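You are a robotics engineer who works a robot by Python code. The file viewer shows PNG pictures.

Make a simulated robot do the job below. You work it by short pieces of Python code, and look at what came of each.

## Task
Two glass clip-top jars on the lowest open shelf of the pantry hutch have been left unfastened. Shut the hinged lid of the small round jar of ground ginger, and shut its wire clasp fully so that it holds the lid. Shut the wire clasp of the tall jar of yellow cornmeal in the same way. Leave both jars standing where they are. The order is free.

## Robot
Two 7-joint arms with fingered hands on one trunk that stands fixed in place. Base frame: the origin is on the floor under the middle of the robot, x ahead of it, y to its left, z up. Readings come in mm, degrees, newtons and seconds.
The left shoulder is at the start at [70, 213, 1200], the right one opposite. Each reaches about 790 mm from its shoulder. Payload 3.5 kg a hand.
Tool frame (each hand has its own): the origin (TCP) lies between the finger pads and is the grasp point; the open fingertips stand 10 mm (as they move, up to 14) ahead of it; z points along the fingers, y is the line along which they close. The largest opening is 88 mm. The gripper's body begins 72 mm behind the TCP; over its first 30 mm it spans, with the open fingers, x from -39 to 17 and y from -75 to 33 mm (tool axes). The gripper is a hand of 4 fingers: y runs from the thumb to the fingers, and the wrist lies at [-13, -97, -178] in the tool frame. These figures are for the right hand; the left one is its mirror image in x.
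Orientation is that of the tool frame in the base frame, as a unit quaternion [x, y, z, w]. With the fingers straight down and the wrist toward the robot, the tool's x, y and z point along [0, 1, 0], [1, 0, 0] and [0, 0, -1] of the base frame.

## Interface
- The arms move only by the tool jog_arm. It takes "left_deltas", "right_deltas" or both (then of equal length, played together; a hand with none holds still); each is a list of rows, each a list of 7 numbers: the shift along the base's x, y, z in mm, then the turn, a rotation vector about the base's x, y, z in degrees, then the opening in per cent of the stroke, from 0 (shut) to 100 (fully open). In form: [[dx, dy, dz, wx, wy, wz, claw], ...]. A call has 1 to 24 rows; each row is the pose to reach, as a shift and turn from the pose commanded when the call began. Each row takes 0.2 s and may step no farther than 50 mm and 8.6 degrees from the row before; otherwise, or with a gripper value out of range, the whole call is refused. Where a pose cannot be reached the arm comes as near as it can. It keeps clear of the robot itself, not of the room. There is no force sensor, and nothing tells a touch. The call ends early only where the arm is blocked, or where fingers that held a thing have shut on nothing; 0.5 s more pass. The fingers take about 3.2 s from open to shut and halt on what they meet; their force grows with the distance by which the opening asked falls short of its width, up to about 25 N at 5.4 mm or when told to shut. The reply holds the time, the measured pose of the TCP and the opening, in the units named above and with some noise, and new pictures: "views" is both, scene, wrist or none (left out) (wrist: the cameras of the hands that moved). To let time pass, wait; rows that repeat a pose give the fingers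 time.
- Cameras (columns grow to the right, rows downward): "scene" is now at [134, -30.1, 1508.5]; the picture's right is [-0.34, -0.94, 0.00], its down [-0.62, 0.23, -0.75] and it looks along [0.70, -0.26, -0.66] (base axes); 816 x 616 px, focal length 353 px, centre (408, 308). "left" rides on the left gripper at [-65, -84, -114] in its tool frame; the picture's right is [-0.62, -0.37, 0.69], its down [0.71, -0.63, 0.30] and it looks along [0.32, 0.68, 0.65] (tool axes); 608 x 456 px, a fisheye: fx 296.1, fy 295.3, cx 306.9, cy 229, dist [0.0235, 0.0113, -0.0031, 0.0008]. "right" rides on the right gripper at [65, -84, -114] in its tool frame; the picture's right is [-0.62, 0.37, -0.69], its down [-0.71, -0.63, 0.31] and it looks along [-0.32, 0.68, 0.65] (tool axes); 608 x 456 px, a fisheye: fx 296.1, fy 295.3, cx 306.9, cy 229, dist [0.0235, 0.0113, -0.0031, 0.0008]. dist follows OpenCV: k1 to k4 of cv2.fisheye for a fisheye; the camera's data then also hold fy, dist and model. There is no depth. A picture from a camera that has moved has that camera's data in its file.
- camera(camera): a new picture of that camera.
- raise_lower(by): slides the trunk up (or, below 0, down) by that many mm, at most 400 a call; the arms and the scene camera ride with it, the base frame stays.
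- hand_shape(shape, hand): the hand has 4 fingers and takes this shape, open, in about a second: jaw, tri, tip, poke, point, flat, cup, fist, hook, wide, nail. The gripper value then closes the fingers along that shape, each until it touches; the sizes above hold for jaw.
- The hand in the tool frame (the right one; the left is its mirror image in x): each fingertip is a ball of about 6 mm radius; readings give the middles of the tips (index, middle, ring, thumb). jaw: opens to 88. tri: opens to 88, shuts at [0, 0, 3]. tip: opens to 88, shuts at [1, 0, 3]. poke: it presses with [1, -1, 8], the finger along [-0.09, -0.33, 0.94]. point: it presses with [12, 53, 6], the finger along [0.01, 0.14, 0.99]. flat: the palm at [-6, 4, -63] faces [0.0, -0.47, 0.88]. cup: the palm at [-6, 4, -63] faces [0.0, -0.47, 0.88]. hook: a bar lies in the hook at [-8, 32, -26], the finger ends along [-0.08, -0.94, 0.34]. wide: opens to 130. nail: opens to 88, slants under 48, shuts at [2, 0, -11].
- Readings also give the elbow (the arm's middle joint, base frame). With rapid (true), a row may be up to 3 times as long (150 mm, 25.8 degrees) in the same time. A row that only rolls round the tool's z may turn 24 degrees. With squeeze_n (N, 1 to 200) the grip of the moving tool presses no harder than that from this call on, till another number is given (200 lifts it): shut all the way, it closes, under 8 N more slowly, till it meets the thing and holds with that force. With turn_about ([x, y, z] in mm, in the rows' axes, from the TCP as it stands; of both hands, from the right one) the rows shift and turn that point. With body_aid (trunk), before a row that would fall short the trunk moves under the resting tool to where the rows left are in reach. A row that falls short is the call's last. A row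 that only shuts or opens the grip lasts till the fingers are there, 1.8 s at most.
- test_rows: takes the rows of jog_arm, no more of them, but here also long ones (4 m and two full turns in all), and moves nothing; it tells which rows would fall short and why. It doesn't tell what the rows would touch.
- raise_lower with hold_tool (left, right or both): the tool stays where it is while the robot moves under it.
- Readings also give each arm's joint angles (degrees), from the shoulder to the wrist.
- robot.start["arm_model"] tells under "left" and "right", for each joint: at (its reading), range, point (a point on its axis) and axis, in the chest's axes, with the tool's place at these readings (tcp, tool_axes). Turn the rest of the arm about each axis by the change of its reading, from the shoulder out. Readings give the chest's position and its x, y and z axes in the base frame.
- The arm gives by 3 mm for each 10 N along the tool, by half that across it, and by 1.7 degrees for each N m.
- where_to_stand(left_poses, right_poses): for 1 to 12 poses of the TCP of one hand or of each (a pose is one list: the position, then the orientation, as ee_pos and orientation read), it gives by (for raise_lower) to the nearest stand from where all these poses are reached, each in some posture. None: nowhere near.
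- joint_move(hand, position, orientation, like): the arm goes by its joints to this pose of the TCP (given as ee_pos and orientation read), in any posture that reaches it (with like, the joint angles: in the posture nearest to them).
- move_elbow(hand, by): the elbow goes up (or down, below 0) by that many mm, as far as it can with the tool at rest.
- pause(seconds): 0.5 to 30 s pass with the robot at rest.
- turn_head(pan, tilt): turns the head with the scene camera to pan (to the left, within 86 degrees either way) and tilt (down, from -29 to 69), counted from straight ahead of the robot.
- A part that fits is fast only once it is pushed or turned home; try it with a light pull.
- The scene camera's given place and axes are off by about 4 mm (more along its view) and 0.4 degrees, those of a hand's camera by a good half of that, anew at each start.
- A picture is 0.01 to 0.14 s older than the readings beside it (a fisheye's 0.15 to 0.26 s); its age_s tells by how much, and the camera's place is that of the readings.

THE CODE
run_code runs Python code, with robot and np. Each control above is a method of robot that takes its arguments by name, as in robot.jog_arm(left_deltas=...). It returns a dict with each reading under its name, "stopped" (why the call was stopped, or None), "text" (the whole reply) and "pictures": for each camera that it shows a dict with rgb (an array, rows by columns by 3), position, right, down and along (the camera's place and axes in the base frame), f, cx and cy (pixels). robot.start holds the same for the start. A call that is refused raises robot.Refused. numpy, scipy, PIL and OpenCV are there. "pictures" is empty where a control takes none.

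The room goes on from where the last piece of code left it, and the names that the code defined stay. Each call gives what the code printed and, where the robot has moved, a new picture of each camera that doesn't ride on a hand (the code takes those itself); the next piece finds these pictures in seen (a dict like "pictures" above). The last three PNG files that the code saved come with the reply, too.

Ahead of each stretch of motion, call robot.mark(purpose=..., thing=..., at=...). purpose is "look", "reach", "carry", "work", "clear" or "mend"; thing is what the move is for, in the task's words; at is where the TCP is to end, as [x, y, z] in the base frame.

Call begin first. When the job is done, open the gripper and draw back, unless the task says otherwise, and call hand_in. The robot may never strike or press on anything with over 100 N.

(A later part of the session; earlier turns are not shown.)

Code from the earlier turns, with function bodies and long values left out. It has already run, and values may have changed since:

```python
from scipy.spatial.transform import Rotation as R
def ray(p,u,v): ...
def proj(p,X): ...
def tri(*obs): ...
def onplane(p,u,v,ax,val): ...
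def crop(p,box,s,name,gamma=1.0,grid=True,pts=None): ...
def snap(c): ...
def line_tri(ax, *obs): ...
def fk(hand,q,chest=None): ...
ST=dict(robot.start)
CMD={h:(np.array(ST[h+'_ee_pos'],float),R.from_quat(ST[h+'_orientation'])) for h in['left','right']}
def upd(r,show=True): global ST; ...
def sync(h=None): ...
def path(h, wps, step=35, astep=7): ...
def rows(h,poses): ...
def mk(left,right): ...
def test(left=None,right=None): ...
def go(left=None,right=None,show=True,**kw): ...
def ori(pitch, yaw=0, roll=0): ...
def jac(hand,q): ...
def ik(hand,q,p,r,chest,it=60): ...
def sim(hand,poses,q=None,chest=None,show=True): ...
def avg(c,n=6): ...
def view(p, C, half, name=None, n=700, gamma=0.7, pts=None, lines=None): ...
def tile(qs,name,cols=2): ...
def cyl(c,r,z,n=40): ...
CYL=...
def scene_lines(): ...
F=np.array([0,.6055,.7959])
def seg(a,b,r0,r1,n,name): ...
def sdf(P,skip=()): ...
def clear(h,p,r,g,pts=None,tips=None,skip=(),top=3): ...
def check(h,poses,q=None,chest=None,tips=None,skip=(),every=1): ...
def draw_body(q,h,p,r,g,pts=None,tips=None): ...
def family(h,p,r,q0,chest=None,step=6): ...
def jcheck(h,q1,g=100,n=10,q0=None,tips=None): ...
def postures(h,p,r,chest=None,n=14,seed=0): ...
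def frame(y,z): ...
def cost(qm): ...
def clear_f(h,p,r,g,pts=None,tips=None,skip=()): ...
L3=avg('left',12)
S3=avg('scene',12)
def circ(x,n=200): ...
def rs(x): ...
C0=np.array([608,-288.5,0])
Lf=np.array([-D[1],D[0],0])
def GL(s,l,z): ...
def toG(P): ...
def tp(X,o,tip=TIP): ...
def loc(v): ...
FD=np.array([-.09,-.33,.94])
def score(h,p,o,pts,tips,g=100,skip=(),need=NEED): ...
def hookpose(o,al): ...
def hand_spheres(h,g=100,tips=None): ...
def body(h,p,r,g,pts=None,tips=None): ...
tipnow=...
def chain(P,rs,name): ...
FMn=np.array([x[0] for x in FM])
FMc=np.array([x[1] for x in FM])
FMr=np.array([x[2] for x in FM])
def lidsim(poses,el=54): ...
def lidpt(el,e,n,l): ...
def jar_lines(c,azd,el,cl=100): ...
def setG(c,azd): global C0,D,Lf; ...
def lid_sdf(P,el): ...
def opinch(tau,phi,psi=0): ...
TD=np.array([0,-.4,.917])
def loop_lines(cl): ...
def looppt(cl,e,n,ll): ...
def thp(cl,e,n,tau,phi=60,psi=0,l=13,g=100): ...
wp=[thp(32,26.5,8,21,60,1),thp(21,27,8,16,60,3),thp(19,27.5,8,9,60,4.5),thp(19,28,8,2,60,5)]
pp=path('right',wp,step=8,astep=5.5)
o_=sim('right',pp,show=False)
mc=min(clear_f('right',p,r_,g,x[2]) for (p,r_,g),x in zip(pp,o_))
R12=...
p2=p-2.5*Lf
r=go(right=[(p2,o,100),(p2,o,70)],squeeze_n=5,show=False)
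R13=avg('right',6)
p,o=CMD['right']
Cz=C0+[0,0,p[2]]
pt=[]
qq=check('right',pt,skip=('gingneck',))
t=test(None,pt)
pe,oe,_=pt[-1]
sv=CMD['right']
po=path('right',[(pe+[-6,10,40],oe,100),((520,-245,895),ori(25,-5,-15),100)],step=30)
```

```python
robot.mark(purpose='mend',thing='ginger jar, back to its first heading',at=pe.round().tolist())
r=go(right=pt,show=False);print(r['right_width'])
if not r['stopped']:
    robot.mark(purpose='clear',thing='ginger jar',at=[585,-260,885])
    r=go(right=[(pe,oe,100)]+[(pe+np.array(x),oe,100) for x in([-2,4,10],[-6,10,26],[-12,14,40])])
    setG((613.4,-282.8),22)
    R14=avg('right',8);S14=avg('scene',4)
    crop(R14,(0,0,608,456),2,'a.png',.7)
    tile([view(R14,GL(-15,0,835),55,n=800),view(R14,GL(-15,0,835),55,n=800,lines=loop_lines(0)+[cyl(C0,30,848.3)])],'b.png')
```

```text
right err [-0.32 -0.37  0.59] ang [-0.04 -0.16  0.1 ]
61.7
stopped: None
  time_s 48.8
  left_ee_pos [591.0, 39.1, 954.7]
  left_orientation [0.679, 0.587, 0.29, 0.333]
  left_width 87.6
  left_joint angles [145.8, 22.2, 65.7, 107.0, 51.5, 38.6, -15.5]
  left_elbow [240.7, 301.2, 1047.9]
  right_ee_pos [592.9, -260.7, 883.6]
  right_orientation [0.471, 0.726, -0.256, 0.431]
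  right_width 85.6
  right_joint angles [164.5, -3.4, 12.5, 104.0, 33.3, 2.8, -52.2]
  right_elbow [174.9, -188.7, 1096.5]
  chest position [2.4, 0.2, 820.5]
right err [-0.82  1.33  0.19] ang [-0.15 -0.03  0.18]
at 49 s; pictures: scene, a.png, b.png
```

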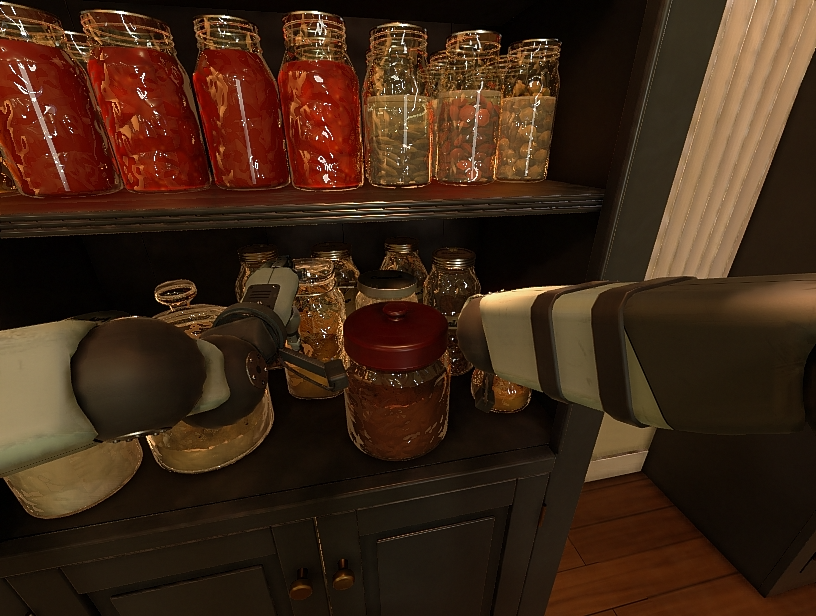

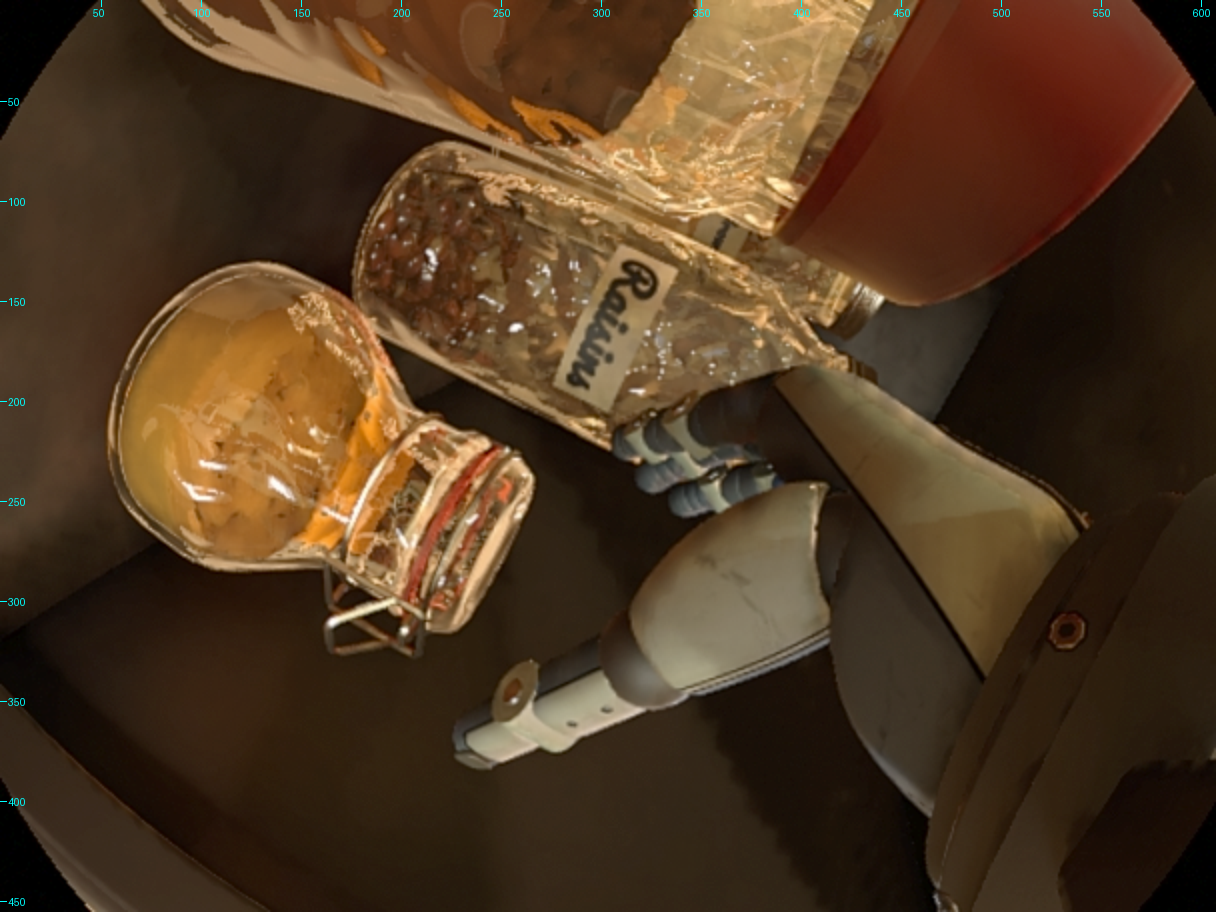

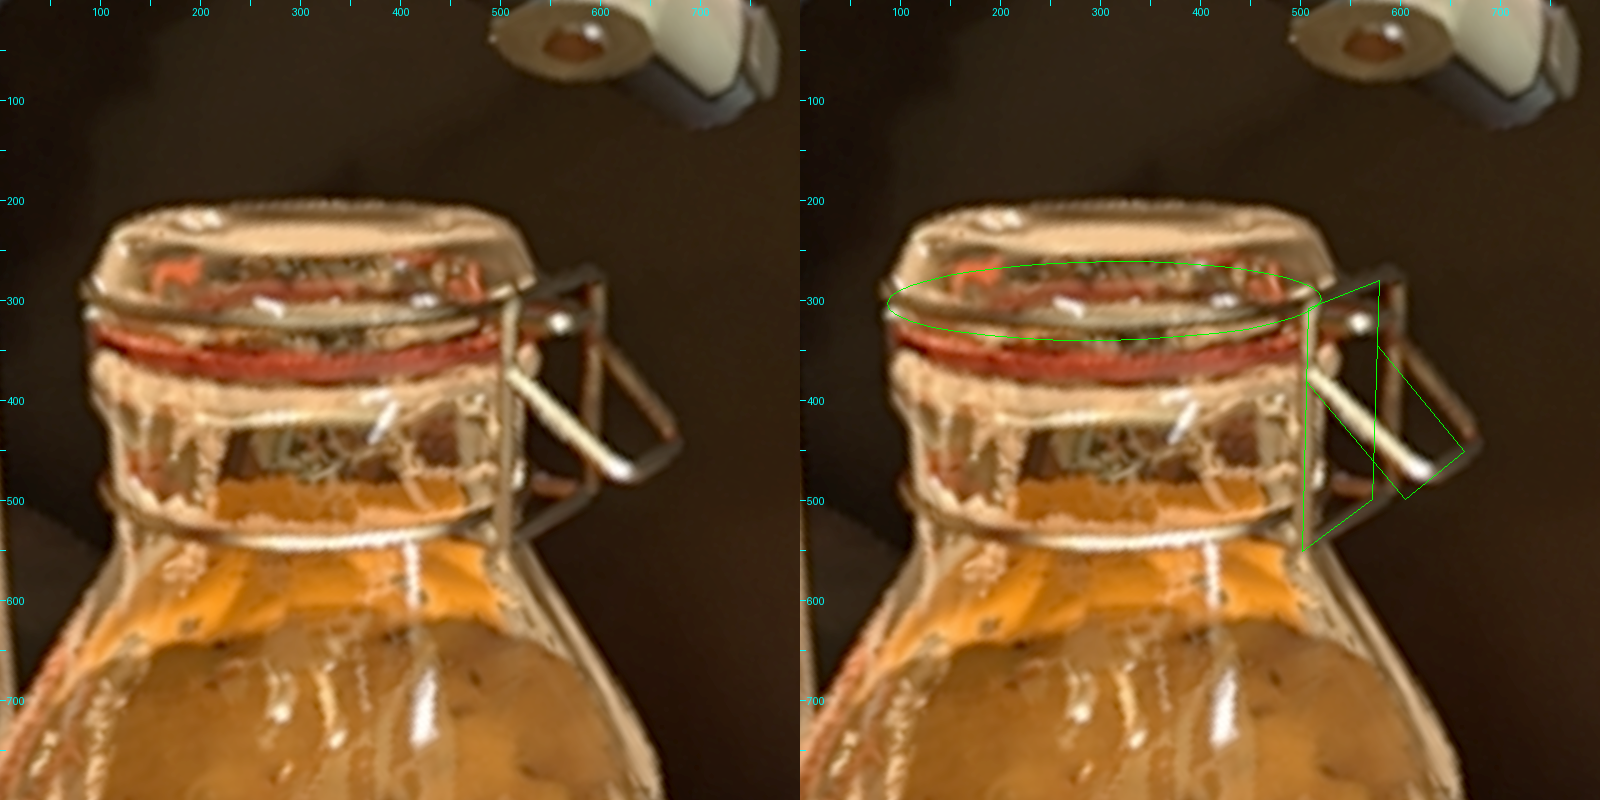

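```python
GINGER=(C0.copy(),22)
C0=np.array([724.5,33,0.]);D=np.array([0,1.,0]);Lf=np.array([-1.,0,0])
CYL['corn']=((724.5,33),57,735,905);CYL['corn2']=((724.5,33),50,905,916);CYL['cornneck']=((724.5,33),45,916,971)
CYL['redlid']=((586,-95),76,880,917);CYL['redlid2']=((586,-95),62,917,925);CYL['greybody']=((734,-103),58,735,908)
PKs=[(2.6,-1.9,2.4),(-7.9,-3,-39.2),(-20.6,-6,-46.5),(4.8,-2.5,-34.7)]
def model(h,shape):
    n,C,rad=hand_spheres('right',100,PKs if shape=='poke' else ([(5,71,-12),(-9,72,-11),(-23,71,-14),(0,-71,-12)] if shape=='wide' else None))
    if shape=='poke': n=n+list(FMn);C=np.vstack([C,FMc]);rad=np.r_[rad,FMr]
    return np.array(n),C*([-1,1,1] if h=='left' else 1),rad
TOOLS={'poke':('poke',np.array(PKs[0]),FD),'thumb':('jaw',np.array([0,-50,1.]),TD),'index':('jaw',np.array([5,48.5,2.]),np.array([-.05,.35,.93]))}
NEED2=dict(corn=3,corn2=3,cornneck=3,grey=3,greybody=3,red=6,redlid=6,redlid2=6,redknob=6,shelf2=8)
rng=np.random.default_rng(0);RR=R.random(60000,random_state=1);RES={}
for h in('left','right'):
    mir=np.array([-1,1,1]) if h=='left' else np.ones(3)
    for nm,(shape,tip,fd) in TOOLS.items():
        n,C,rad=model(h,shape);f=RR.apply(fd*mir);fa=RR.apply(F)
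        ok=np.where((f[:,0]>.55)&(f[:,2]>-.72)&(f[:,2]<.1)&(fa[:,0]>.6))[0];out=[]
        for i in ok:
            o=RR[i];p=np.array([711.5,-41,922.5])+7*f[i]-o.apply(tip*mir);P=o.apply(C)+p
            ds={k:(d-rad) for k,d in sdf(P).items()};sc=min(d.min()-NEED2.get(k,10) for k,d in ds.items())
            if sc>-6: out.append((sc,f[i],fa[i],o.apply([0,1,0]),sorted((round(d.min()),k,str(n[d.argmin()])) for k,d in ds.items())[:4],o))
        out.sort(key=lambda x:-min(x[0],1)-10*x[1][2]);RES[h,nm]=out
        print(h,nm,len(ok),len(out))
        for x in out[:5]: print('  ',round(x[0],1),*x[1:5])
```

```text
left poke 2755 81
   -2.6 [ 0.98  0.13 -0.13] [ 0.64 -0.75 -0.15] [-0.2  -0.98  0.04] [(0, 'grey', 'finger'), (1, 'cornneck', 'thumb'), (4, 'redlid', 'finger'), (6, 'corn2', 'thumb')]
   -2.3 [ 0.97  0.14 -0.18] [ 0.66 -0.75 -0.06] [-0.17 -0.97  0.19] [(1, 'cornneck', 'thumb'), (1, 'grey', 'finger'), (3, 'corn2', 'thumb'), (7, 'redlid', 'finger')]
   -3.0 [ 0.97  0.17 -0.15] [ 0.68 -0.73 -0.07] [-0.14 -0.98  0.15] [(0, 'grey', 'finger'), (3, 'cornneck', 'thumb'), (4, 'corn2', 'thumb'), (5, 'redlid', 'finger')]
   -2.7 [ 0.97  0.15 -0.19] [ 0.68 -0.73 -0.01] [-0.14 -0.96  0.25] [(0, 'grey', 'finger'), (2, 'corn2', 'thumb'), (2, 'cornneck', 'thumb'), (7, 'corn', 'thumb')]
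   -2.9 [ 0.96  0.15 -0.24] [ 0.7  -0.72  0.04] [-0.11 -0.93  0.35] [(0, 'grey', 'finger'), (1, 'corn2', 'thumb'), (3, 'cornneck', 'thumb'), (5, 'corn', 'thumb')]
left thumb 2481 23
   0.4 [ 0.93  0.12 -0.35] [ 0.62 -0.78 -0.  ] [-0.19 -0.93  0.32] [(5, 'grey', 'thumb'), (6, 'redlid2', 'palm'), (7, 'greybody', 'thumb'), (8, 'red', 'cam')]
   -0.0 [ 0.92  0.12 -0.37] [ 0.61 -0.79 -0.06] [-0.2  -0.94  0.27] [(3, 'grey', 'finger'), (7, 'greybody', 'thumb'), (8, 'redlid2', 'palm'), (12, 'redlid', 'thumb')]
   1.6 [ 0.84  0.07 -0.54] [ 0.62 -0.78 -0.05] [-0.11 -0.89  0.44] [(5, 'grey', 'thumb'), (5, 'greybody', 'thumb'), (8, 'red', 'cam'), (10, 'redlid', 'cam')]
   -1.5 [ 0.94  0.1  -0.32] [ 0.6  -0.8  -0.01] [-0.23 -0.93  0.28] [(4, 'grey', 'finger'), (5, 'redlid2', 'palm'), (7, 'greybody', 'thumb'), (9, 'redlid', 'palm')]
   0.5 [ 0.8   0.15 -0.57] [ 0.65 -0.75 -0.14] [-0.05 -0.93  0.37] [(5, 'grey', 'thumb'), (6, 'greybody', 'thumb'), (7, 'redlid', 'cam'), (11, 'red', 'cam')]
left index 5767 68
   -0.4 [ 0.96  0.15 -0.2 ] [ 0.96 -0.14 -0.23] [ 0.48 -0.87 -0.08] [(3, 'cornneck', 'thumb'), (3, 'grey', 'finger'), (8, 'greybody', 'finger'), (10, 'redlid', 'palm')]
   -1.3 [ 0.97  0.14 -0.19] [ 0.97 -0.16 -0.19] [ 0.49 -0.87  0.04] [(2, 'corn2', 'thumb'), (3, 'grey', 'finger'), (4, 'cornneck', 'thumb'), (8, 'greybody', 'finger')]
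   -1.1 [ 0.94  0.19 -0.25] [ 0.97 -0.1  -0.23] [ 0.55 -0.83  0.07] [(2, 'grey', 'finger'), (4, 'corn2', 'thumb'), (7, 'corn', 'thumb'), (8, 'greybody', 'finger')]
   -1.2 [ 0.95  0.2  -0.24] [ 0.97 -0.09 -0.22] [ 0.56 -0.83  0.06] [(2, 'grey', 'finger'), (5, 'corn2', 'thumb'), (7, 'redlid2', 'palm'), (8, 'greybody', 'finger')]
   -1.4 [ 0.96  0.12 -0.25] [ 0.95 -0.18 -0.26] [ 0.47 -0.88 -0.02] [(2, 'cornneck', 'thumb'), (3, 'grey', 'finger'), (5, 'corn2', 'thumb'), (7, 'greybody', 'finger')]
right poke 2799 12
   -3.6 [ 0.98 -0.2   0.03] [ 0.68  0.51 -0.52] [-0.15  0.82 -0.55] [(2, 'grey', 'thumb'), (2, 'redlid2', 'cam'), (4, 'cornneck', 'finger'), (5, 'corn2', 'finger')]
   -4.9 [ 0.98 -0.17  0.06] [ 0.68  0.53 -0.51] [-0.16  0.81 -0.56] [(1, 'redlid2', 'cam'), (2, 'grey', 'thumb'), (3, 'redlid', 'palm'), (5, 'corn2', 'finger')]
   -5.9 [ 0.94 -0.34  0.08] [ 0.75  0.32 -0.58] [-0.03  0.75 -0.67] [(-3, 'cornneck', 'finger'), (0, 'corn2', 'finger'), (2, 'grey', 'finger'), (3, 'corn', 'finger')]
   -5.4 [ 0.99 -0.15  0.01] [ 0.64  0.52 -0.56] [-0.21  0.79 -0.58] [(2, 'grey', 'thumb'), (3, 'shelf2', 'wrist'), (4, 'cornneck', 'finger'), (5, 'redlid', 'palm')]
   -5.4 [ 0.92 -0.4  -0.04] [ 0.75  0.4  -0.53] [-0.    0.87 -0.49] [(-2, 'cornneck', 'finger'), (1, 'redknob', 'cam'), (2, 'grey', 'finger'), (2, 'redlid2', 'cam')]
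right thumb 2481 69
   2.0 [ 0.8   0.11 -0.59] [ 0.65 -0.76 -0.09] [-0.05 -0.9   0.44] [(5, 'grey', 'thumb'), (5, 'greybody', 'thumb'), (8, 'redlid2', 'palm'), (13, 'redlid', 'wrist')]
   2.0 [ 0.79  0.1  -0.6 ] [ 0.65 -0.76 -0.09] [-0.04 -0.89  0.45] [(5, 'grey', 'thumb'), (5, 'greybody', 'thumb'), (10, 'redlid2', 'palm'), (14, 'redlid', 'wrist')]
   1.3 [ 0.77  0.18 -0.61] [ 0.74 -0.67 -0.07] [ 0.08 -0.87  0.49] [(6, 'grey', 'thumb'), (6, 'greybody', 'thumb'), (7, 'redlid2', 'wrist'), (13, 'redlid', 'wrist')]
   1.7 [ 0.72  0.28 -0.64] [ 0.79 -0.6  -0.14] [ 0.17 -0.89  0.43] [(5, 'grey', 'finger'), (6, 'greybody', 'thumb'), (11, 'redlid2', 'wrist'), (13, 'corn', 'thumb')]
   2.0 [ 0.76  0.09 -0.65] [ 0.68 -0.73 -0.06] [ 0.03 -0.85  0.53] [(5, 'grey', 'thumb'), (5, 'greybody', 'thumb'), (13, 'redlid2', 'palm'), (15, 'corn', 'thumb')]
right index 5759 138
   0.6 [ 0.92  0.35 -0.17] [ 0.77  0.55 -0.32] [-0.04  0.9  -0.44] [(7, 'cornneck', 'finger'), (7, 'redlid2', 'palm'), (8, 'grey', 'finger'), (8, 'redlid', 'finger')]
   1.7 [ 0.84  0.49 -0.2 ] [ 0.66  0.68 -0.32] [-0.2   0.92 -0.34] [(5, 'grey', 'palm'), (8, 'cornneck', 'finger'), (10, 'greybody', 'finger'), (10, 'redlid2', 'palm')]
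   3.1 [ 0.87  0.43 -0.21] [ 0.7   0.63 -0.32] [-0.14  0.93 -0.35] [(8, 'cornneck', 'finger'), (8, 'grey', 'palm'), (9, 'redlid2', 'palm'), (10, 'greybody', 'finger')]
   1.3 [ 0.95  0.21 -0.21] [ 0.83  0.43 -0.36] [ 0.07  0.87 -0.49] [(6, 'cornneck', 'finger'), (7, 'grey', 'finger'), (7, 'redlid', 'cam'), (8, 'redlid2', 'cam')]
   -0.4 [ 0.8   0.59 -0.07] [ 0.66  0.68 -0.31] [-0.12  0.67 -0.73] [(3, 'cornneck', 'finger'), (3, 'grey', 'finger'), (6, 'greybody', 'finger'), (6, 'redlid', 'palm')]
at 49 s; pictures: none, as the robot has not moved
```

```python
PS,PZ=-45,932.3
THl=np.array([0,-50,1.]);TSl=THl-8*TD
def lpose(o,cl,e,n,l=13.3): return (tp(looppt(cl,e,n,l),o,TSl),o,100)
out=[]
for pt in(40,45,50,55,60):
  for yw in(-35,-40,-45,-50,-55):
    for rl in(35,42,49,56,63,70):
        o=ori(pt,yw,rl)
        ps=[lpose(o,90,29,10,35),lpose(o,90,29,10),lpose(o,45,30,8),lpose(o,0,31,7)]
        sc=min(score('left',p,o,None,None,need=dict(NEED2,redlid=5,red=3)) for p,_,_ in ps[1:])
        if sc>-1.5: out.append((sc,(pt,yw,rl),o.apply(TD),ps))
out.sort(key=lambda x:-min(x[0],2)-8*x[2][2])
for sc,a,f,ps in out[:8]:
    pp=path('left',[(ps[0][0]+[-25,5,30],ps[0][1],100)]+ps[1:],step=25);s=sim('left',pp,show=False)
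    print(round(sc,1),a,f,'elb y max',max(round(x[2][3][1]) for x in s),np.round(s[-1][0]),round(max(x[1] for x in s),1),clear('left',*ps[1],top=5),clear('left',*ps[-1],s[-1][2]))
```

```text
-1.4 (60, -55, 49) [ 0.86 -0.08 -0.51] elb y max 309 [123.   8.  46.  50. -28. -10. -86.] 0.2 [(3, 'grey', 'thumb'), (5, 'greybody', 'thumb'), (5, 'red', 'cam'), (11, 'redlid', 'cam'), (14, 'big', 'wrist')] [(2, 'cornneck', 'thumb'), (21, 'big', 'forearm'), (26, 'shelf2', 'finger')]
-1.5 (55, -55, 49) [ 0.83 -0.04 -0.55] elb y max 310 [123.   7.  49.  48. -22. -16. -87.] 0.2 [(4, 'grey', 'thumb'), (4, 'greybody', 'thumb'), (8, 'red', 'cam'), (14, 'redlid', 'cam'), (15, 'corn', 'thumb')] [(2, 'cornneck', 'thumb'), (29, 'shelf2', 'finger'), (34, 'grey', 'thumb')]
-1.4 (50, -55, 42) [ 0.74 -0.04 -0.67] elb y max 311 [122.   5.  54.  39. -14. -26. -84.] 0.1 [(4, 'grey', 'thumb'), (4, 'greybody', 'thumb'), (14, 'redlid', 'cam'), (15, 'corn', 'thumb'), (18, 'cornneck', 'wrist')] [(2, 'cornneck', 'thumb'), (13, 'shelf2', 'wrist'), (34, 'grey', 'thumb')]
at 49 s; pictures: none, as the robot has not moved
```

```python
for k in('corn','corn2','cornneck'): CYL[k]=((724.5,35),)+CYL[k][1:]
out=[]
for pt in(45,50,55,60,65):
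  for yw in(-35,-40,-45,-50,-55):
    for rl in(42,49,56,63,70):
        o=ori(pt,yw,rl)
        ps=[lpose(o,90,29,10,35),lpose(o,90,29,10),lpose(o,45,30,8),lpose(o,0,31,7)]
        sc=min(score('left',p,o,None,None,need=dict(NEED2,redlid=5,red=3)) for p,_,_ in ps[1:3])
        if sc>0: out.append((sc,(pt,yw,rl),o.apply(TD),ps))
out.sort(key=lambda x:-min(x[0],2)-8*x[2][2])
for sc,a,f,ps in out[:14]:
    pp=path('left',[(ps[0][0]+[-25,5,30],ps[0][1],100)]+ps[1:],step=25);s=sim('left',pp,show=False)
    print(round(sc,1),a,f,'elb y max',max(round(x[2][3][1]) for x in s),np.round(s[-1][0]),round(max(x[1] for x in s),1),clear('left',*ps[1],top=5),clear('left',ps[1][0]-16*f,ps[1][1],100,top=2))
```

```text
2.0 (50, -50, 63) [ 0.9   0.14 -0.42] elb y max 302 [129.   5.  43.  53. -17. -11. -97.] 0.2 [(5, 'grey', 'thumb'), (5, 'red', 'cam'), (6, 'greybody', 'thumb'), (11, 'redlid', 'cam'), (12, 'redlid2', 'palm')] [(5, 'red', 'cam'), (8, 'grey', 'thumb')]
1.1 (55, -55, 63) [ 0.93  0.03 -0.38] elb y max 305 [126.   7.  41.  53. -27. -10. -97.] 0.2 [(4, 'grey', 'thumb'), (6, 'greybody', 'thumb'), (10, 'redlid2', 'palm'), (12, 'redlid', 'palm'), (13, 'red', 'cam')] [(9, 'grey', 'thumb'), (12, 'red', 'cam')]
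1.4 (50, -55, 63) [ 0.91  0.06 -0.42] elb y max 306 [126.   6.  44.  50. -21. -17. -98.] 0.1 [(4, 'grey', 'thumb'), (6, 'greybody', 'thumb'), (13, 'redlid2', 'palm'), (16, 'red', 'cam'), (16, 'redlid', 'thumb')] [(8, 'grey', 'thumb'), (13, 'greybody', 'thumb')]
2.1 (45, -50, 56) [ 0.82  0.15 -0.55] elb y max 304 [127.   3.  48.  46.  -9. -21. -93.] 0.1 [(5, 'grey', 'thumb'), (5, 'greybody', 'thumb'), (9, 'redlid', 'cam'), (10, 'red', 'cam'), (16, 'corn', 'thumb')] [(7, 'grey', 'thumb'), (9, 'redlid', 'cam')]
0.2 (60, -55, 63) [ 0.94  0.01 -0.33] elb y max 304 [126.   7.  38.  54. -33.  -4. -96.] 0.2 [(4, 'grey', 'thumb'), (6, 'greybody', 'thumb'), (6, 'redlid2', 'palm'), (7, 'redlid', 'palm'), (9, 'red', 'cam')] [(8, 'red', 'cam'), (8, 'redlid2', 'palm')]
1.6 (45, -55, 56) [ 0.83  0.07 -0.55] elb y max 308 [124.   4.  50.  42. -14. -27. -94.] 0.2 [(5, 'grey', 'thumb'), (5, 'greybody', 'thumb'), (16, 'corn', 'thumb'), (19, 'corn2', 'thumb'), (20, 'red', 'cam')] [(8, 'grey', 'thumb'), (14, 'greybody', 'thumb')]
0.6 (60, -55, 56) [ 0.91 -0.03 -0.42] elb y max 306 [125.   8.  42.  53. -30.  -7. -91.] 0.2 [(4, 'grey', 'thumb'), (5, 'greybody', 'thumb'), (6, 'red', 'cam'), (14, 'redlid', 'cam'), (15, 'redlid2', 'palm')] [(7, 'red', 'cam'), (9, 'grey', 'thumb')]
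1.2 (50, -55, 56) [ 0.86  0.04 -0.51] elb y max 308 [125.   6.  48.  47. -19. -20. -93.] 0.1 [(4, 'grey', 'thumb'), (5, 'greybody', 'thumb'), (14, 'red', 'cam'), (17, 'corn', 'thumb'), (18, 'redlid', 'cam')] [(8, 'grey', 'thumb'), (14, 'greybody', 'thumb')]
0.9 (55, -55, 56) [ 0.88  0.   -0.47] elb y max 307 [125.   7.  45.  50. -24. -13. -92.] 0.1 [(4, 'grey', 'thumb'), (5, 'greybody', 'thumb'), (10, 'red', 'cam'), (16, 'redlid', 'cam'), (17, 'corn', 'thumb')] [(9, 'grey', 'thumb'), (11, 'red', 'cam')]
1.1 (50, -55, 49) [ 0.8  0.  -0.6] elb y max 310 [123.   6.  51.  43. -17. -23. -88.] 0.2 [(4, 'grey', 'thumb'), (4, 'greybody', 'thumb'), (14, 'red', 'cam'), (16, 'redlid', 'cam'), (17, 'corn', 'thumb')] [(8, 'grey', 'thumb'), (15, 'greybody', 'thumb')]
0.7 (55, -55, 49) [ 0.83 -0.04 -0.55] elb y max 310 [123.   7.  49.  48. -22. -16. -87.] 0.2 [(4, 'grey', 'thumb'), (4, 'greybody', 'thumb'), (8, 'red', 'cam'), (14, 'redlid', 'cam'), (17, 'corn', 'thumb')] [(9, 'grey', 'thumb'), (13, 'red', 'cam')]
0.3 (60, -55, 49) [ 0.86 -0.08 -0.51] elb y max 309 [123.   8.  46.  50. -28. -10. -86.] 0.2 [(3, 'grey', 'thumb'), (5, 'greybody', 'thumb'), (5, 'red', 'cam'), (11, 'redlid', 'cam'), (14, 'big', 'wrist')] [(7, 'red', 'cam'), (9, 'grey', 'thumb')]
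0.2 (50, -50, 56) [ 0.85  0.11 -0.51] elb y max 303 [127.   5.  46.  51. -14. -14. -92.] 0.2 [(3, 'red', 'cam'), (5, 'grey', 'thumb'), (5, 'greybody', 'thumb'), (7, 'redlid', 'cam'), (16, 'corn', 'thumb')] [(7, 'red', 'cam'), (7, 'redlid', 'cam')]
1.1 (45, -55, 49) [ 0.77  0.05 -0.63] elb y max 309 [123.   3.  52.  37. -11. -31. -89.] 0.1 [(4, 'greybody', 'thumb'), (5, 'grey', 'thumb'), (16, 'corn', 'thumb'), (17, 'redlid', 'cam'), (20, 'corn2', 'thumb')] [(8, 'grey', 'thumb'), (15, 'greybody', 'thumb')]
at 49 s; pictures: none, as the robot has not moved
```

```python
pr=path('right',[((520,-240,895),ori(22,0,-15),100),((410,-195,895),ori(20,20),100)],step=30)
check('right',pr);t=test(None,pr)
oC=ori(49,-54,60);fC=oC.apply(TD)
pIn=lpose(oC,90,28.5,10)[0]
pl=path('left',[((645,-35,985),ori(50,-36,30),100),(pIn-30*fC+[0,0,6],oC,100)],step=25,astep=7.5)
check('left',pl);t=test(pl,None)
```

```text
[ 583 -259  885] [166   0  13 105  32   1 -49] e 0 elb [ 166 -207 1101] [(24, 'redlid', 'palm'), (25, 'gingneck', 'finger'), (32, 'red', 'finger')]
[ 573 -256  887] [169   4  14 106  31  -1 -46] e 0 elb [ 154 -225 1105] [(28, 'redlid', 'palm'), (29, 'gingneck', 'finger'), (37, 'red', 'finger')]
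[ 562 -253  888] [170  11  19 108  34  -1 -45] e 0 elb [ 146 -259 1103] [(31, 'redlid', 'finger'), (34, 'gingneck', 'finger'), (37, 'stile', 'thumb')]
[ 552 -249  890] [170  20  26 109  41  -1 -45] e 0 elb [ 143 -301 1094] [(35, 'redlid', 'finger'), (38, 'stile', 'thumb'), (40, 'gingneck', 'finger')]
[ 541 -246  892] [170  28  31 110  45  -1 -43] e 0 elb [ 140 -335 1081] [(38, 'redlid', 'finger'), (42, 'stile', 'thumb'), (46, 'gingneck', 'finger')]
[ 531 -243  893] [170  34  36 112  48  -1 -41] e 0 elb [ 136 -364 1067] [(42, 'redlid', 'finger'), (43, 'stile', 'palm'), (50, 'gingneck', 'finger')]
[ 520 -240  895] [170  40  39 114  51  -1 -38] e 0 elb [ 132 -388 1051] [(38, 'stile', 'palm'), (47, 'redlid', 'finger'), (51, 'red', 'finger')]
[ 492 -229  895] [170  47  47 118  56  -3 -38] e 0 elb [ 126 -413 1031] [(44, 'redlid', 'finger'), (46, 'stile', 'palm'), (47, 'red', 'finger')]
[ 465 -218  895] [170  53  53 122  60  -6 -37] e 0 elb [ 120 -432 1013] [(47, 'redlid', 'finger'), (50, 'red', 'finger'), (57, 'stile', 'palm')]
[ 438 -206  895] [170  57  59 126  62  -9 -35] e 0 elb [ 115 -447  996] [(57, 'redlid', 'finger'), (58, 'red', 'finger'), (71, 'redlid2', 'finger')]
[ 410 -195  895] [170  62  64 130  64 -13 -32] e 0 elb [ 109 -460  979] [(72, 'red', 'finger'), (72, 'redlid', 'finger'), (86, 'redlid2', 'finger')]
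every row is in reach
right fingertips at the last pose, as now bent (base frame): [[452.0, -174.0, 910.0], [458.0, -186.0, 909.0], [461.0, -200.0, 912.0], [366.0, -210.0, 877.0]]
[599  28 960] [145  23  64 104  42  36 -28] e 0 elb [ 242  304 1044] [(49, 'cornneck', 'finger'), (51, 'redlid', 'thumb'), (53, 'shelf2', 'finger')]
[608  15 965] [144  23  62 101  33  33 -39] e 0 elb [ 245  305 1041] [(43, 'redlid', 'thumb'), (47, 'cornneck', 'finger'), (47, 'shelf2', 'finger')]
[618   2 970] [143  22  60  98  25  28 -49] e 0 elb [ 249  303 1039] [(38, 'redlid', 'thumb'), (40, 'shelf2', 'finger'), (50, 'cornneck', 'finger')]
[627 -10 975] [142  21  59  93  19  23 -57] e 0 elb [ 254  298 1036] [(35, 'redlid', 'thumb'), (35, 'shelf2', 'finger'), (46, 'redlid2', 'thumb')]
[636 -22 980] [141  20  58  88  13  16 -64] e 0 elb [ 260  290 1034] [(30, 'shelf2', 'finger'), (35, 'redlid', 'thumb'), (43, 'redlid2', 'thumb')]
[645 -35 985] [140  17  57  82   9   9 -70] e 0 elb [ 267  279 1032] [(15, 'shelf2', 'wrist'), (38, 'redlid', 'thumb'), (44, 'redlid2', 'thumb')]
[652 -46 979] [138  16  55  80   4   7 -77] e 0 elb [ 275  273 1026] [(21, 'shelf2', 'wrist'), (35, 'redlid', 'thumb'), (39, 'cornneck', 'thumb')]
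[660 -56 974] [136  14  53  76  -2   4 -84] e 0 elb [ 284  265 1019] [(28, 'shelf2', 'wrist'), (33, 'cornneck', 'thumb'), (34, 'redlid', 'thumb')]
[667 -67 968] [134  12  51  72  -6   0 -90] e 0 elb [ 292  256 1011] [(28, 'redlid', 'cam'), (30, 'cornneck', 'thumb'), (34, 'corn2', 'thumb')]
[674 -77 962] [132  10  50  68 -11  -5 -95] e 0 elb [ 301  244 1003] [(23, 'redlid', 'cam'), (29, 'cornneck', 'thumb'), (29, 'grey', 'thumb')]
[682 -88 957] [ 129    8   48   62  -15  -10 -100] e 0 elb [310 232 992] [(14, 'grey', 'thumb'), (20, 'redlid', 'cam'), (23, 'red', 'cam')]
every row is in reach
left fingertips at the last pose, as now bent (base frame): [[672.0, -135.0, 970.0], [678.0, -133.0, 982.0], [682.0, -129.0, 995.0], [692.0, -43.0, 939.0]]
at 49 s; pictures: scene
```

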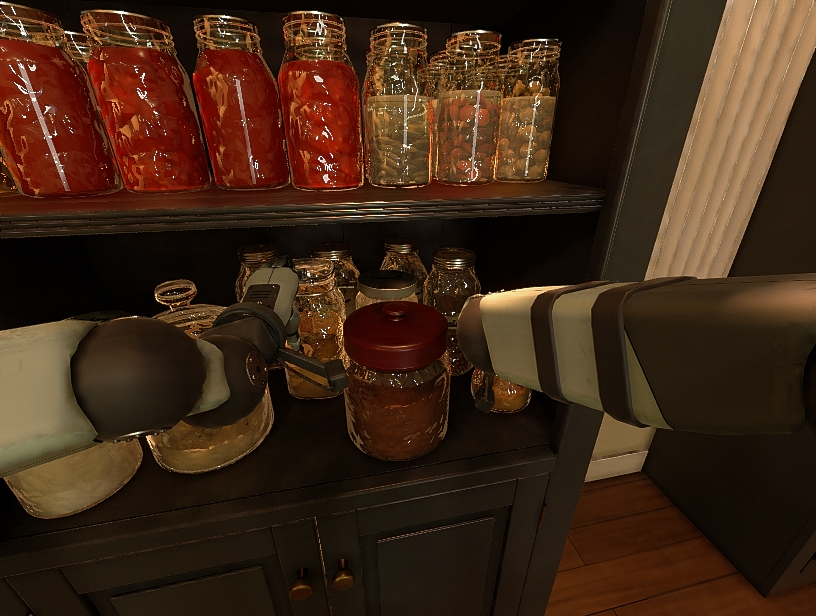

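```python
robot.mark(purpose='clear',thing='ginger jar',at=[410,-195,895])
r=go(right=pr,show=False);print(r['right_joint angles'],r['right_elbow'])
if not r['stopped']:
    R15=avg('right',6);S15=avg('scene',6)
    pl=path('left',[((645,-35,978),ori(50,-36,30),100),(pIn-30*fC+[0,0,6],oC,100)],step=25,astep=7.5)
    o_=sim('left',pl,show=False);mc=min(clear_f('left',p,r_,g,x[2]) for (p,r_,g),x in zip(pl,o_));print(mc)
    t=test(pl,None)
    if mc>10 and 'fall short:' not in t['text']:
        robot.mark(purpose='reach',thing='wire clasp of the cornmeal jar',at=pIn.round().tolist())
        r=go(left=pl);print(ST['left_fingertips'],tipnow('left',3))
        L16=avg('left',8);S16=avg('scene',4);R16=avg('right',6)
        crop(L16,(0,0,608,456),2,'a.png',.8,pts=[tipnow('left',3)])
        v16=[view(p,[720,-22,938],50,n=800,gamma=.85,pts=[tipnow('left',3)]) for p in(L16,R15)];tile(v16,'b.png')
        view(S15,[605,-285,815],80,'c.png',n=600)
```

```text
right err [0.  1.6 0.2] ang [-0.08 -0.46  0.16]
[166.5, 62.5, 70.0, 130.5, 67.0, -12.5, -32.0] [116.5, -460.8, 976.7]
14.465010149122413
every row is in reach
left fingertips at the last pose, as now bent (base frame): [[672.0, -135.0, 970.0], [678.0, -133.0, 982.0], [682.0, -129.0, 995.0], [692.0, -43.0, 939.0]]
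stopped: None
  time_s 54.1
  left_ee_pos [680.0, -90.1, 956.3]
  left_orientation [0.823, 0.017, 0.528, 0.207]
  left_width 87.6
  left_joint angles [130.4, 7.6, 46.8, 62.9, -15.9, -9.1, -98.6]
  left_elbow [307.1, 230.3, 999.1]
  right_ee_pos [410.4, -193.7, 895.3]
  right_orientation [0.563, 0.807, 0.144, 0.102]
  right_width 85.6
  right_joint angles [166.7, 62.4, 69.9, 130.4, 67.0, -12.6, -32.0]
  right_elbow [116.5, -460.8, 976.7]
  chest position [3.5, -1.6, 820.5]
left err [-1.57 -2.54 -0.52] ang [-0.05  0.17 -0.29]
[[-5.1, 48.3, 1.4], [8.7, 49.6, 3.4], [22.5, 50.1, 0.2], [0.2, -49.5, 1.3]] [690.67 -45.24 938.24]
at 54 s; pictures: scene, a.png, b.png, c.png
```

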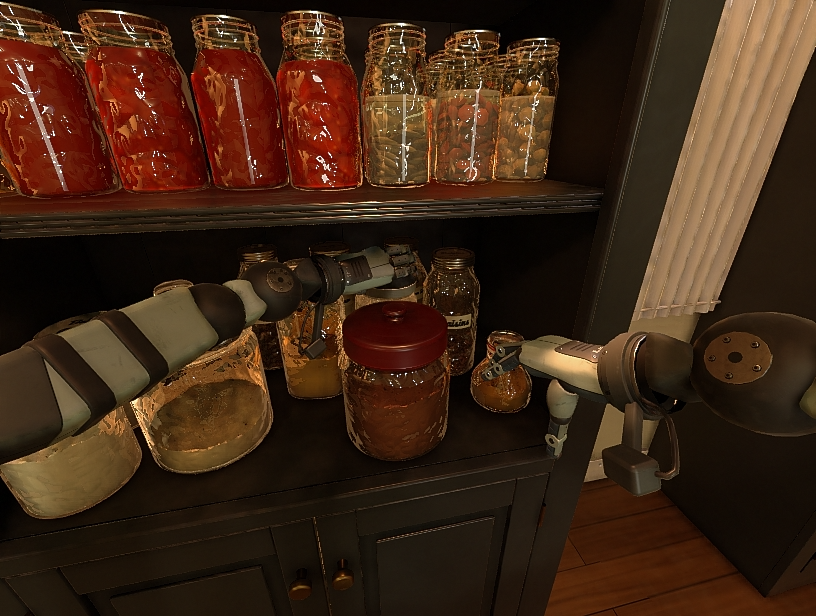

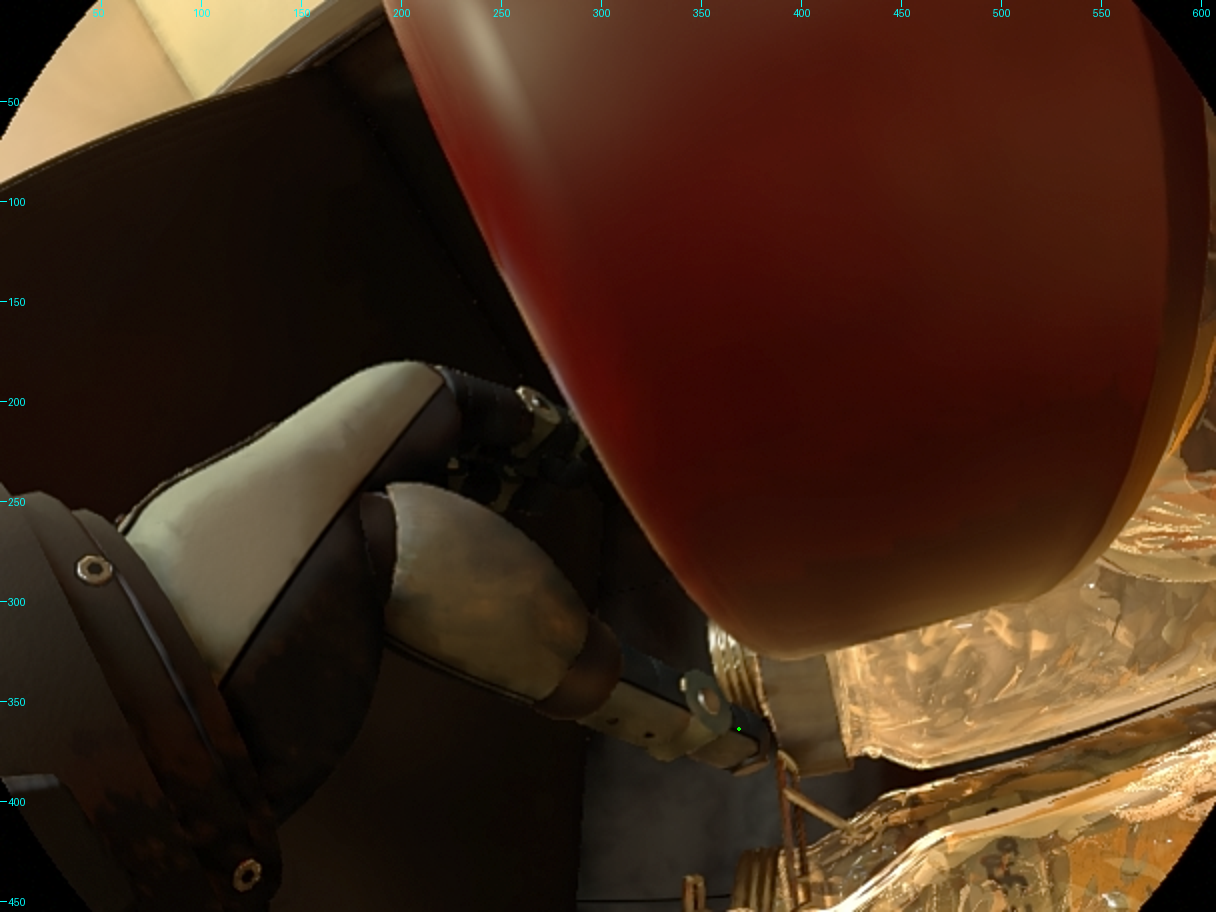

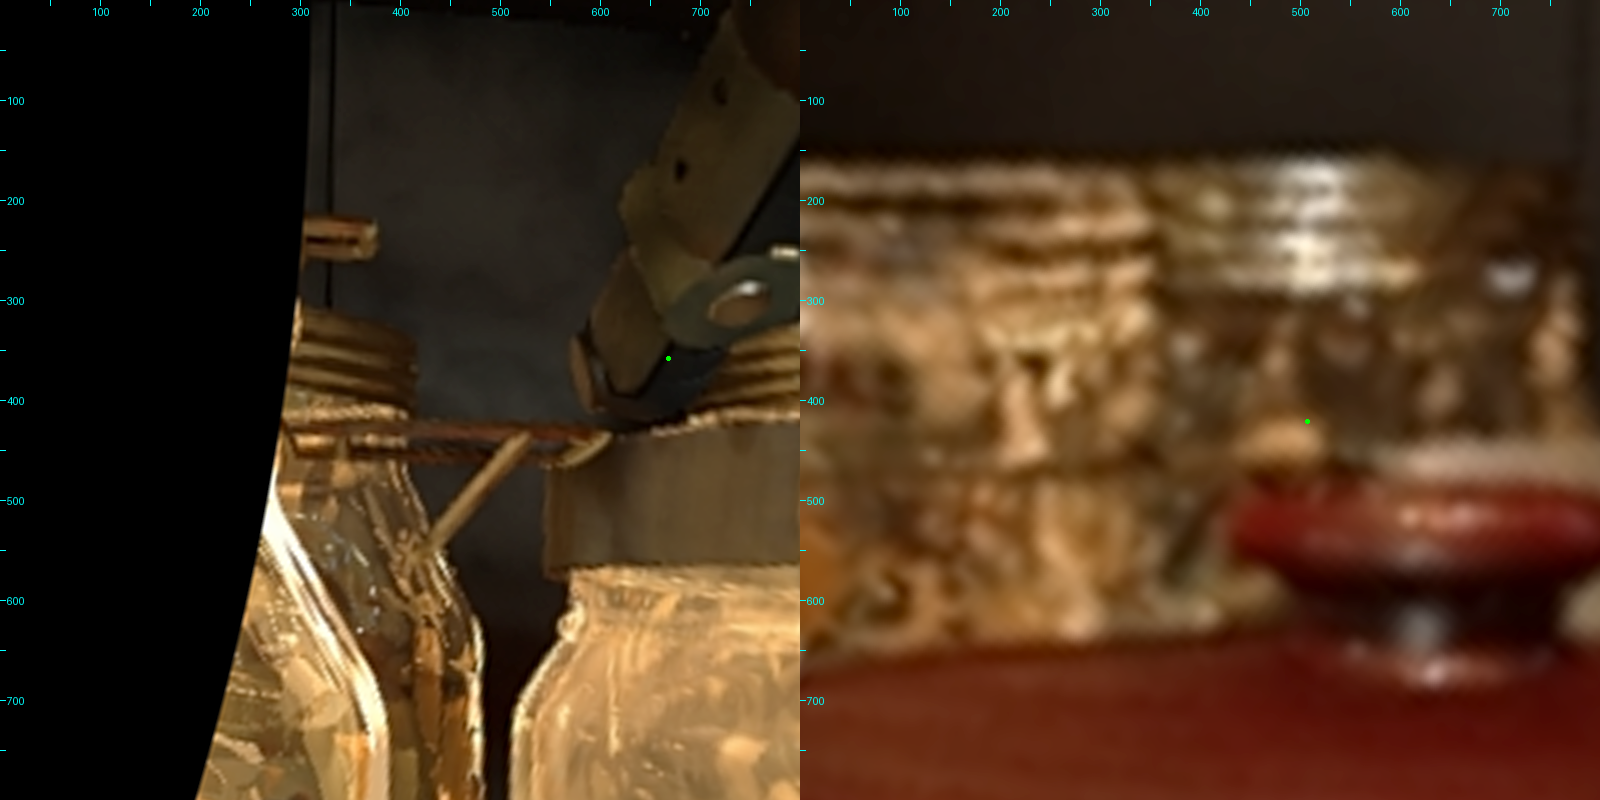

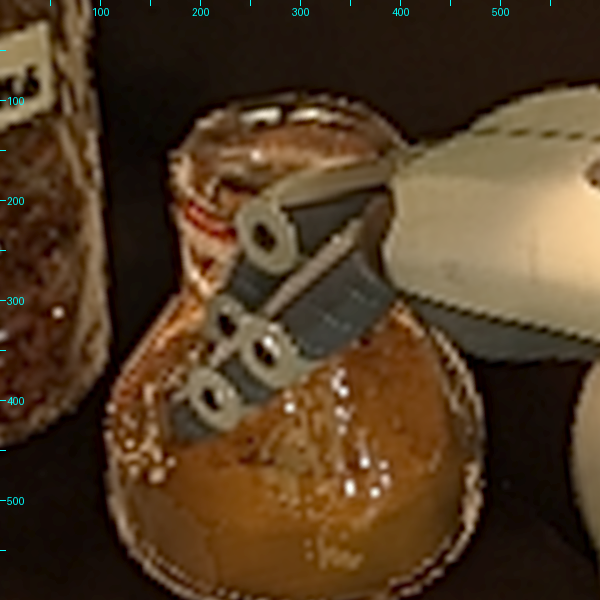

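```python
vv_=[view(p,[723,-22,942],50,n=800,gamma=.8) for p in(L3,S3)];q=v16[0];print(L16['position'])
print('near tip',tri((vv_[0],600,483),(vv_[1],612,512),(q,607,436)),tri((vv_[0],600,483),(q,607,436)))
print('far tip',tri((vv_[0],585,465),(vv_[1],612,432),(q,563,462)),tri((vv_[0],585,465),(q,563,462)))
for nm,u,w_,x in(('neartip',607,436,712),('fartip',563,462,737),('nearbase',335,427,712),('levjoin',528,437,712),('levtip',420,553,713),('catchnear',375,226,719),('catchfar',365,254,731),('greylid',546,500,742),('greybody',512,750,742)): print(nm,onplane(q,u,w_,0,x))
def loop_lines(cl):
    cp=lambda e,n,ll:looppt(cl,e,n,ll);h=12.5
    return [[cp(0,0,h),cp(33,0,h),cp(33,0,-h),cp(0,0,-h),cp(0,0,h)],[cp(24,0,h),cp(11,14,h-1),cp(11,14,-h+1),cp(24,0,-h)]]
PS=-46.5;PZ=932.5
tile([view(p,[720,-22,938],60,n=800,gamma=.85,lines=loop_lines(90)+[cyl((734,-103),52,932),cyl((734,-103),52,916),cyl((724.5,35),45,958)]) for p in(L16,L3,S3,R15)],'a.png')
```

```text
[568.2   7.3 911.4]
near tip (array([711.04, -46.48, 932.39]), [1.0, 1.8, 0.8]) (array([709.79, -45.29, 932.66]), [0.0, 0.0])
far tip (array([736.6 , -48.35, 932.67]), [1.1, 0.9, 0.3]) (array([732.85, -47.03, 932.61]), [0.4, 0.4])
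neartip [712.   -46.12 932.99]
fartip [737.   -48.75 932.85]
nearbase [712.   -12.72 933.15]
levjoin [712.   -36.13 932.6 ]
levtip [713.   -23.04 918.66]
catchnear [719.   -18.58 960.09]
catchfar [731.   -19.27 959.92]
greylid [742.   -47.72 927.9 ]
greybody [742.   -42.09 893.05]
at 54 s; pictures: a.png
```

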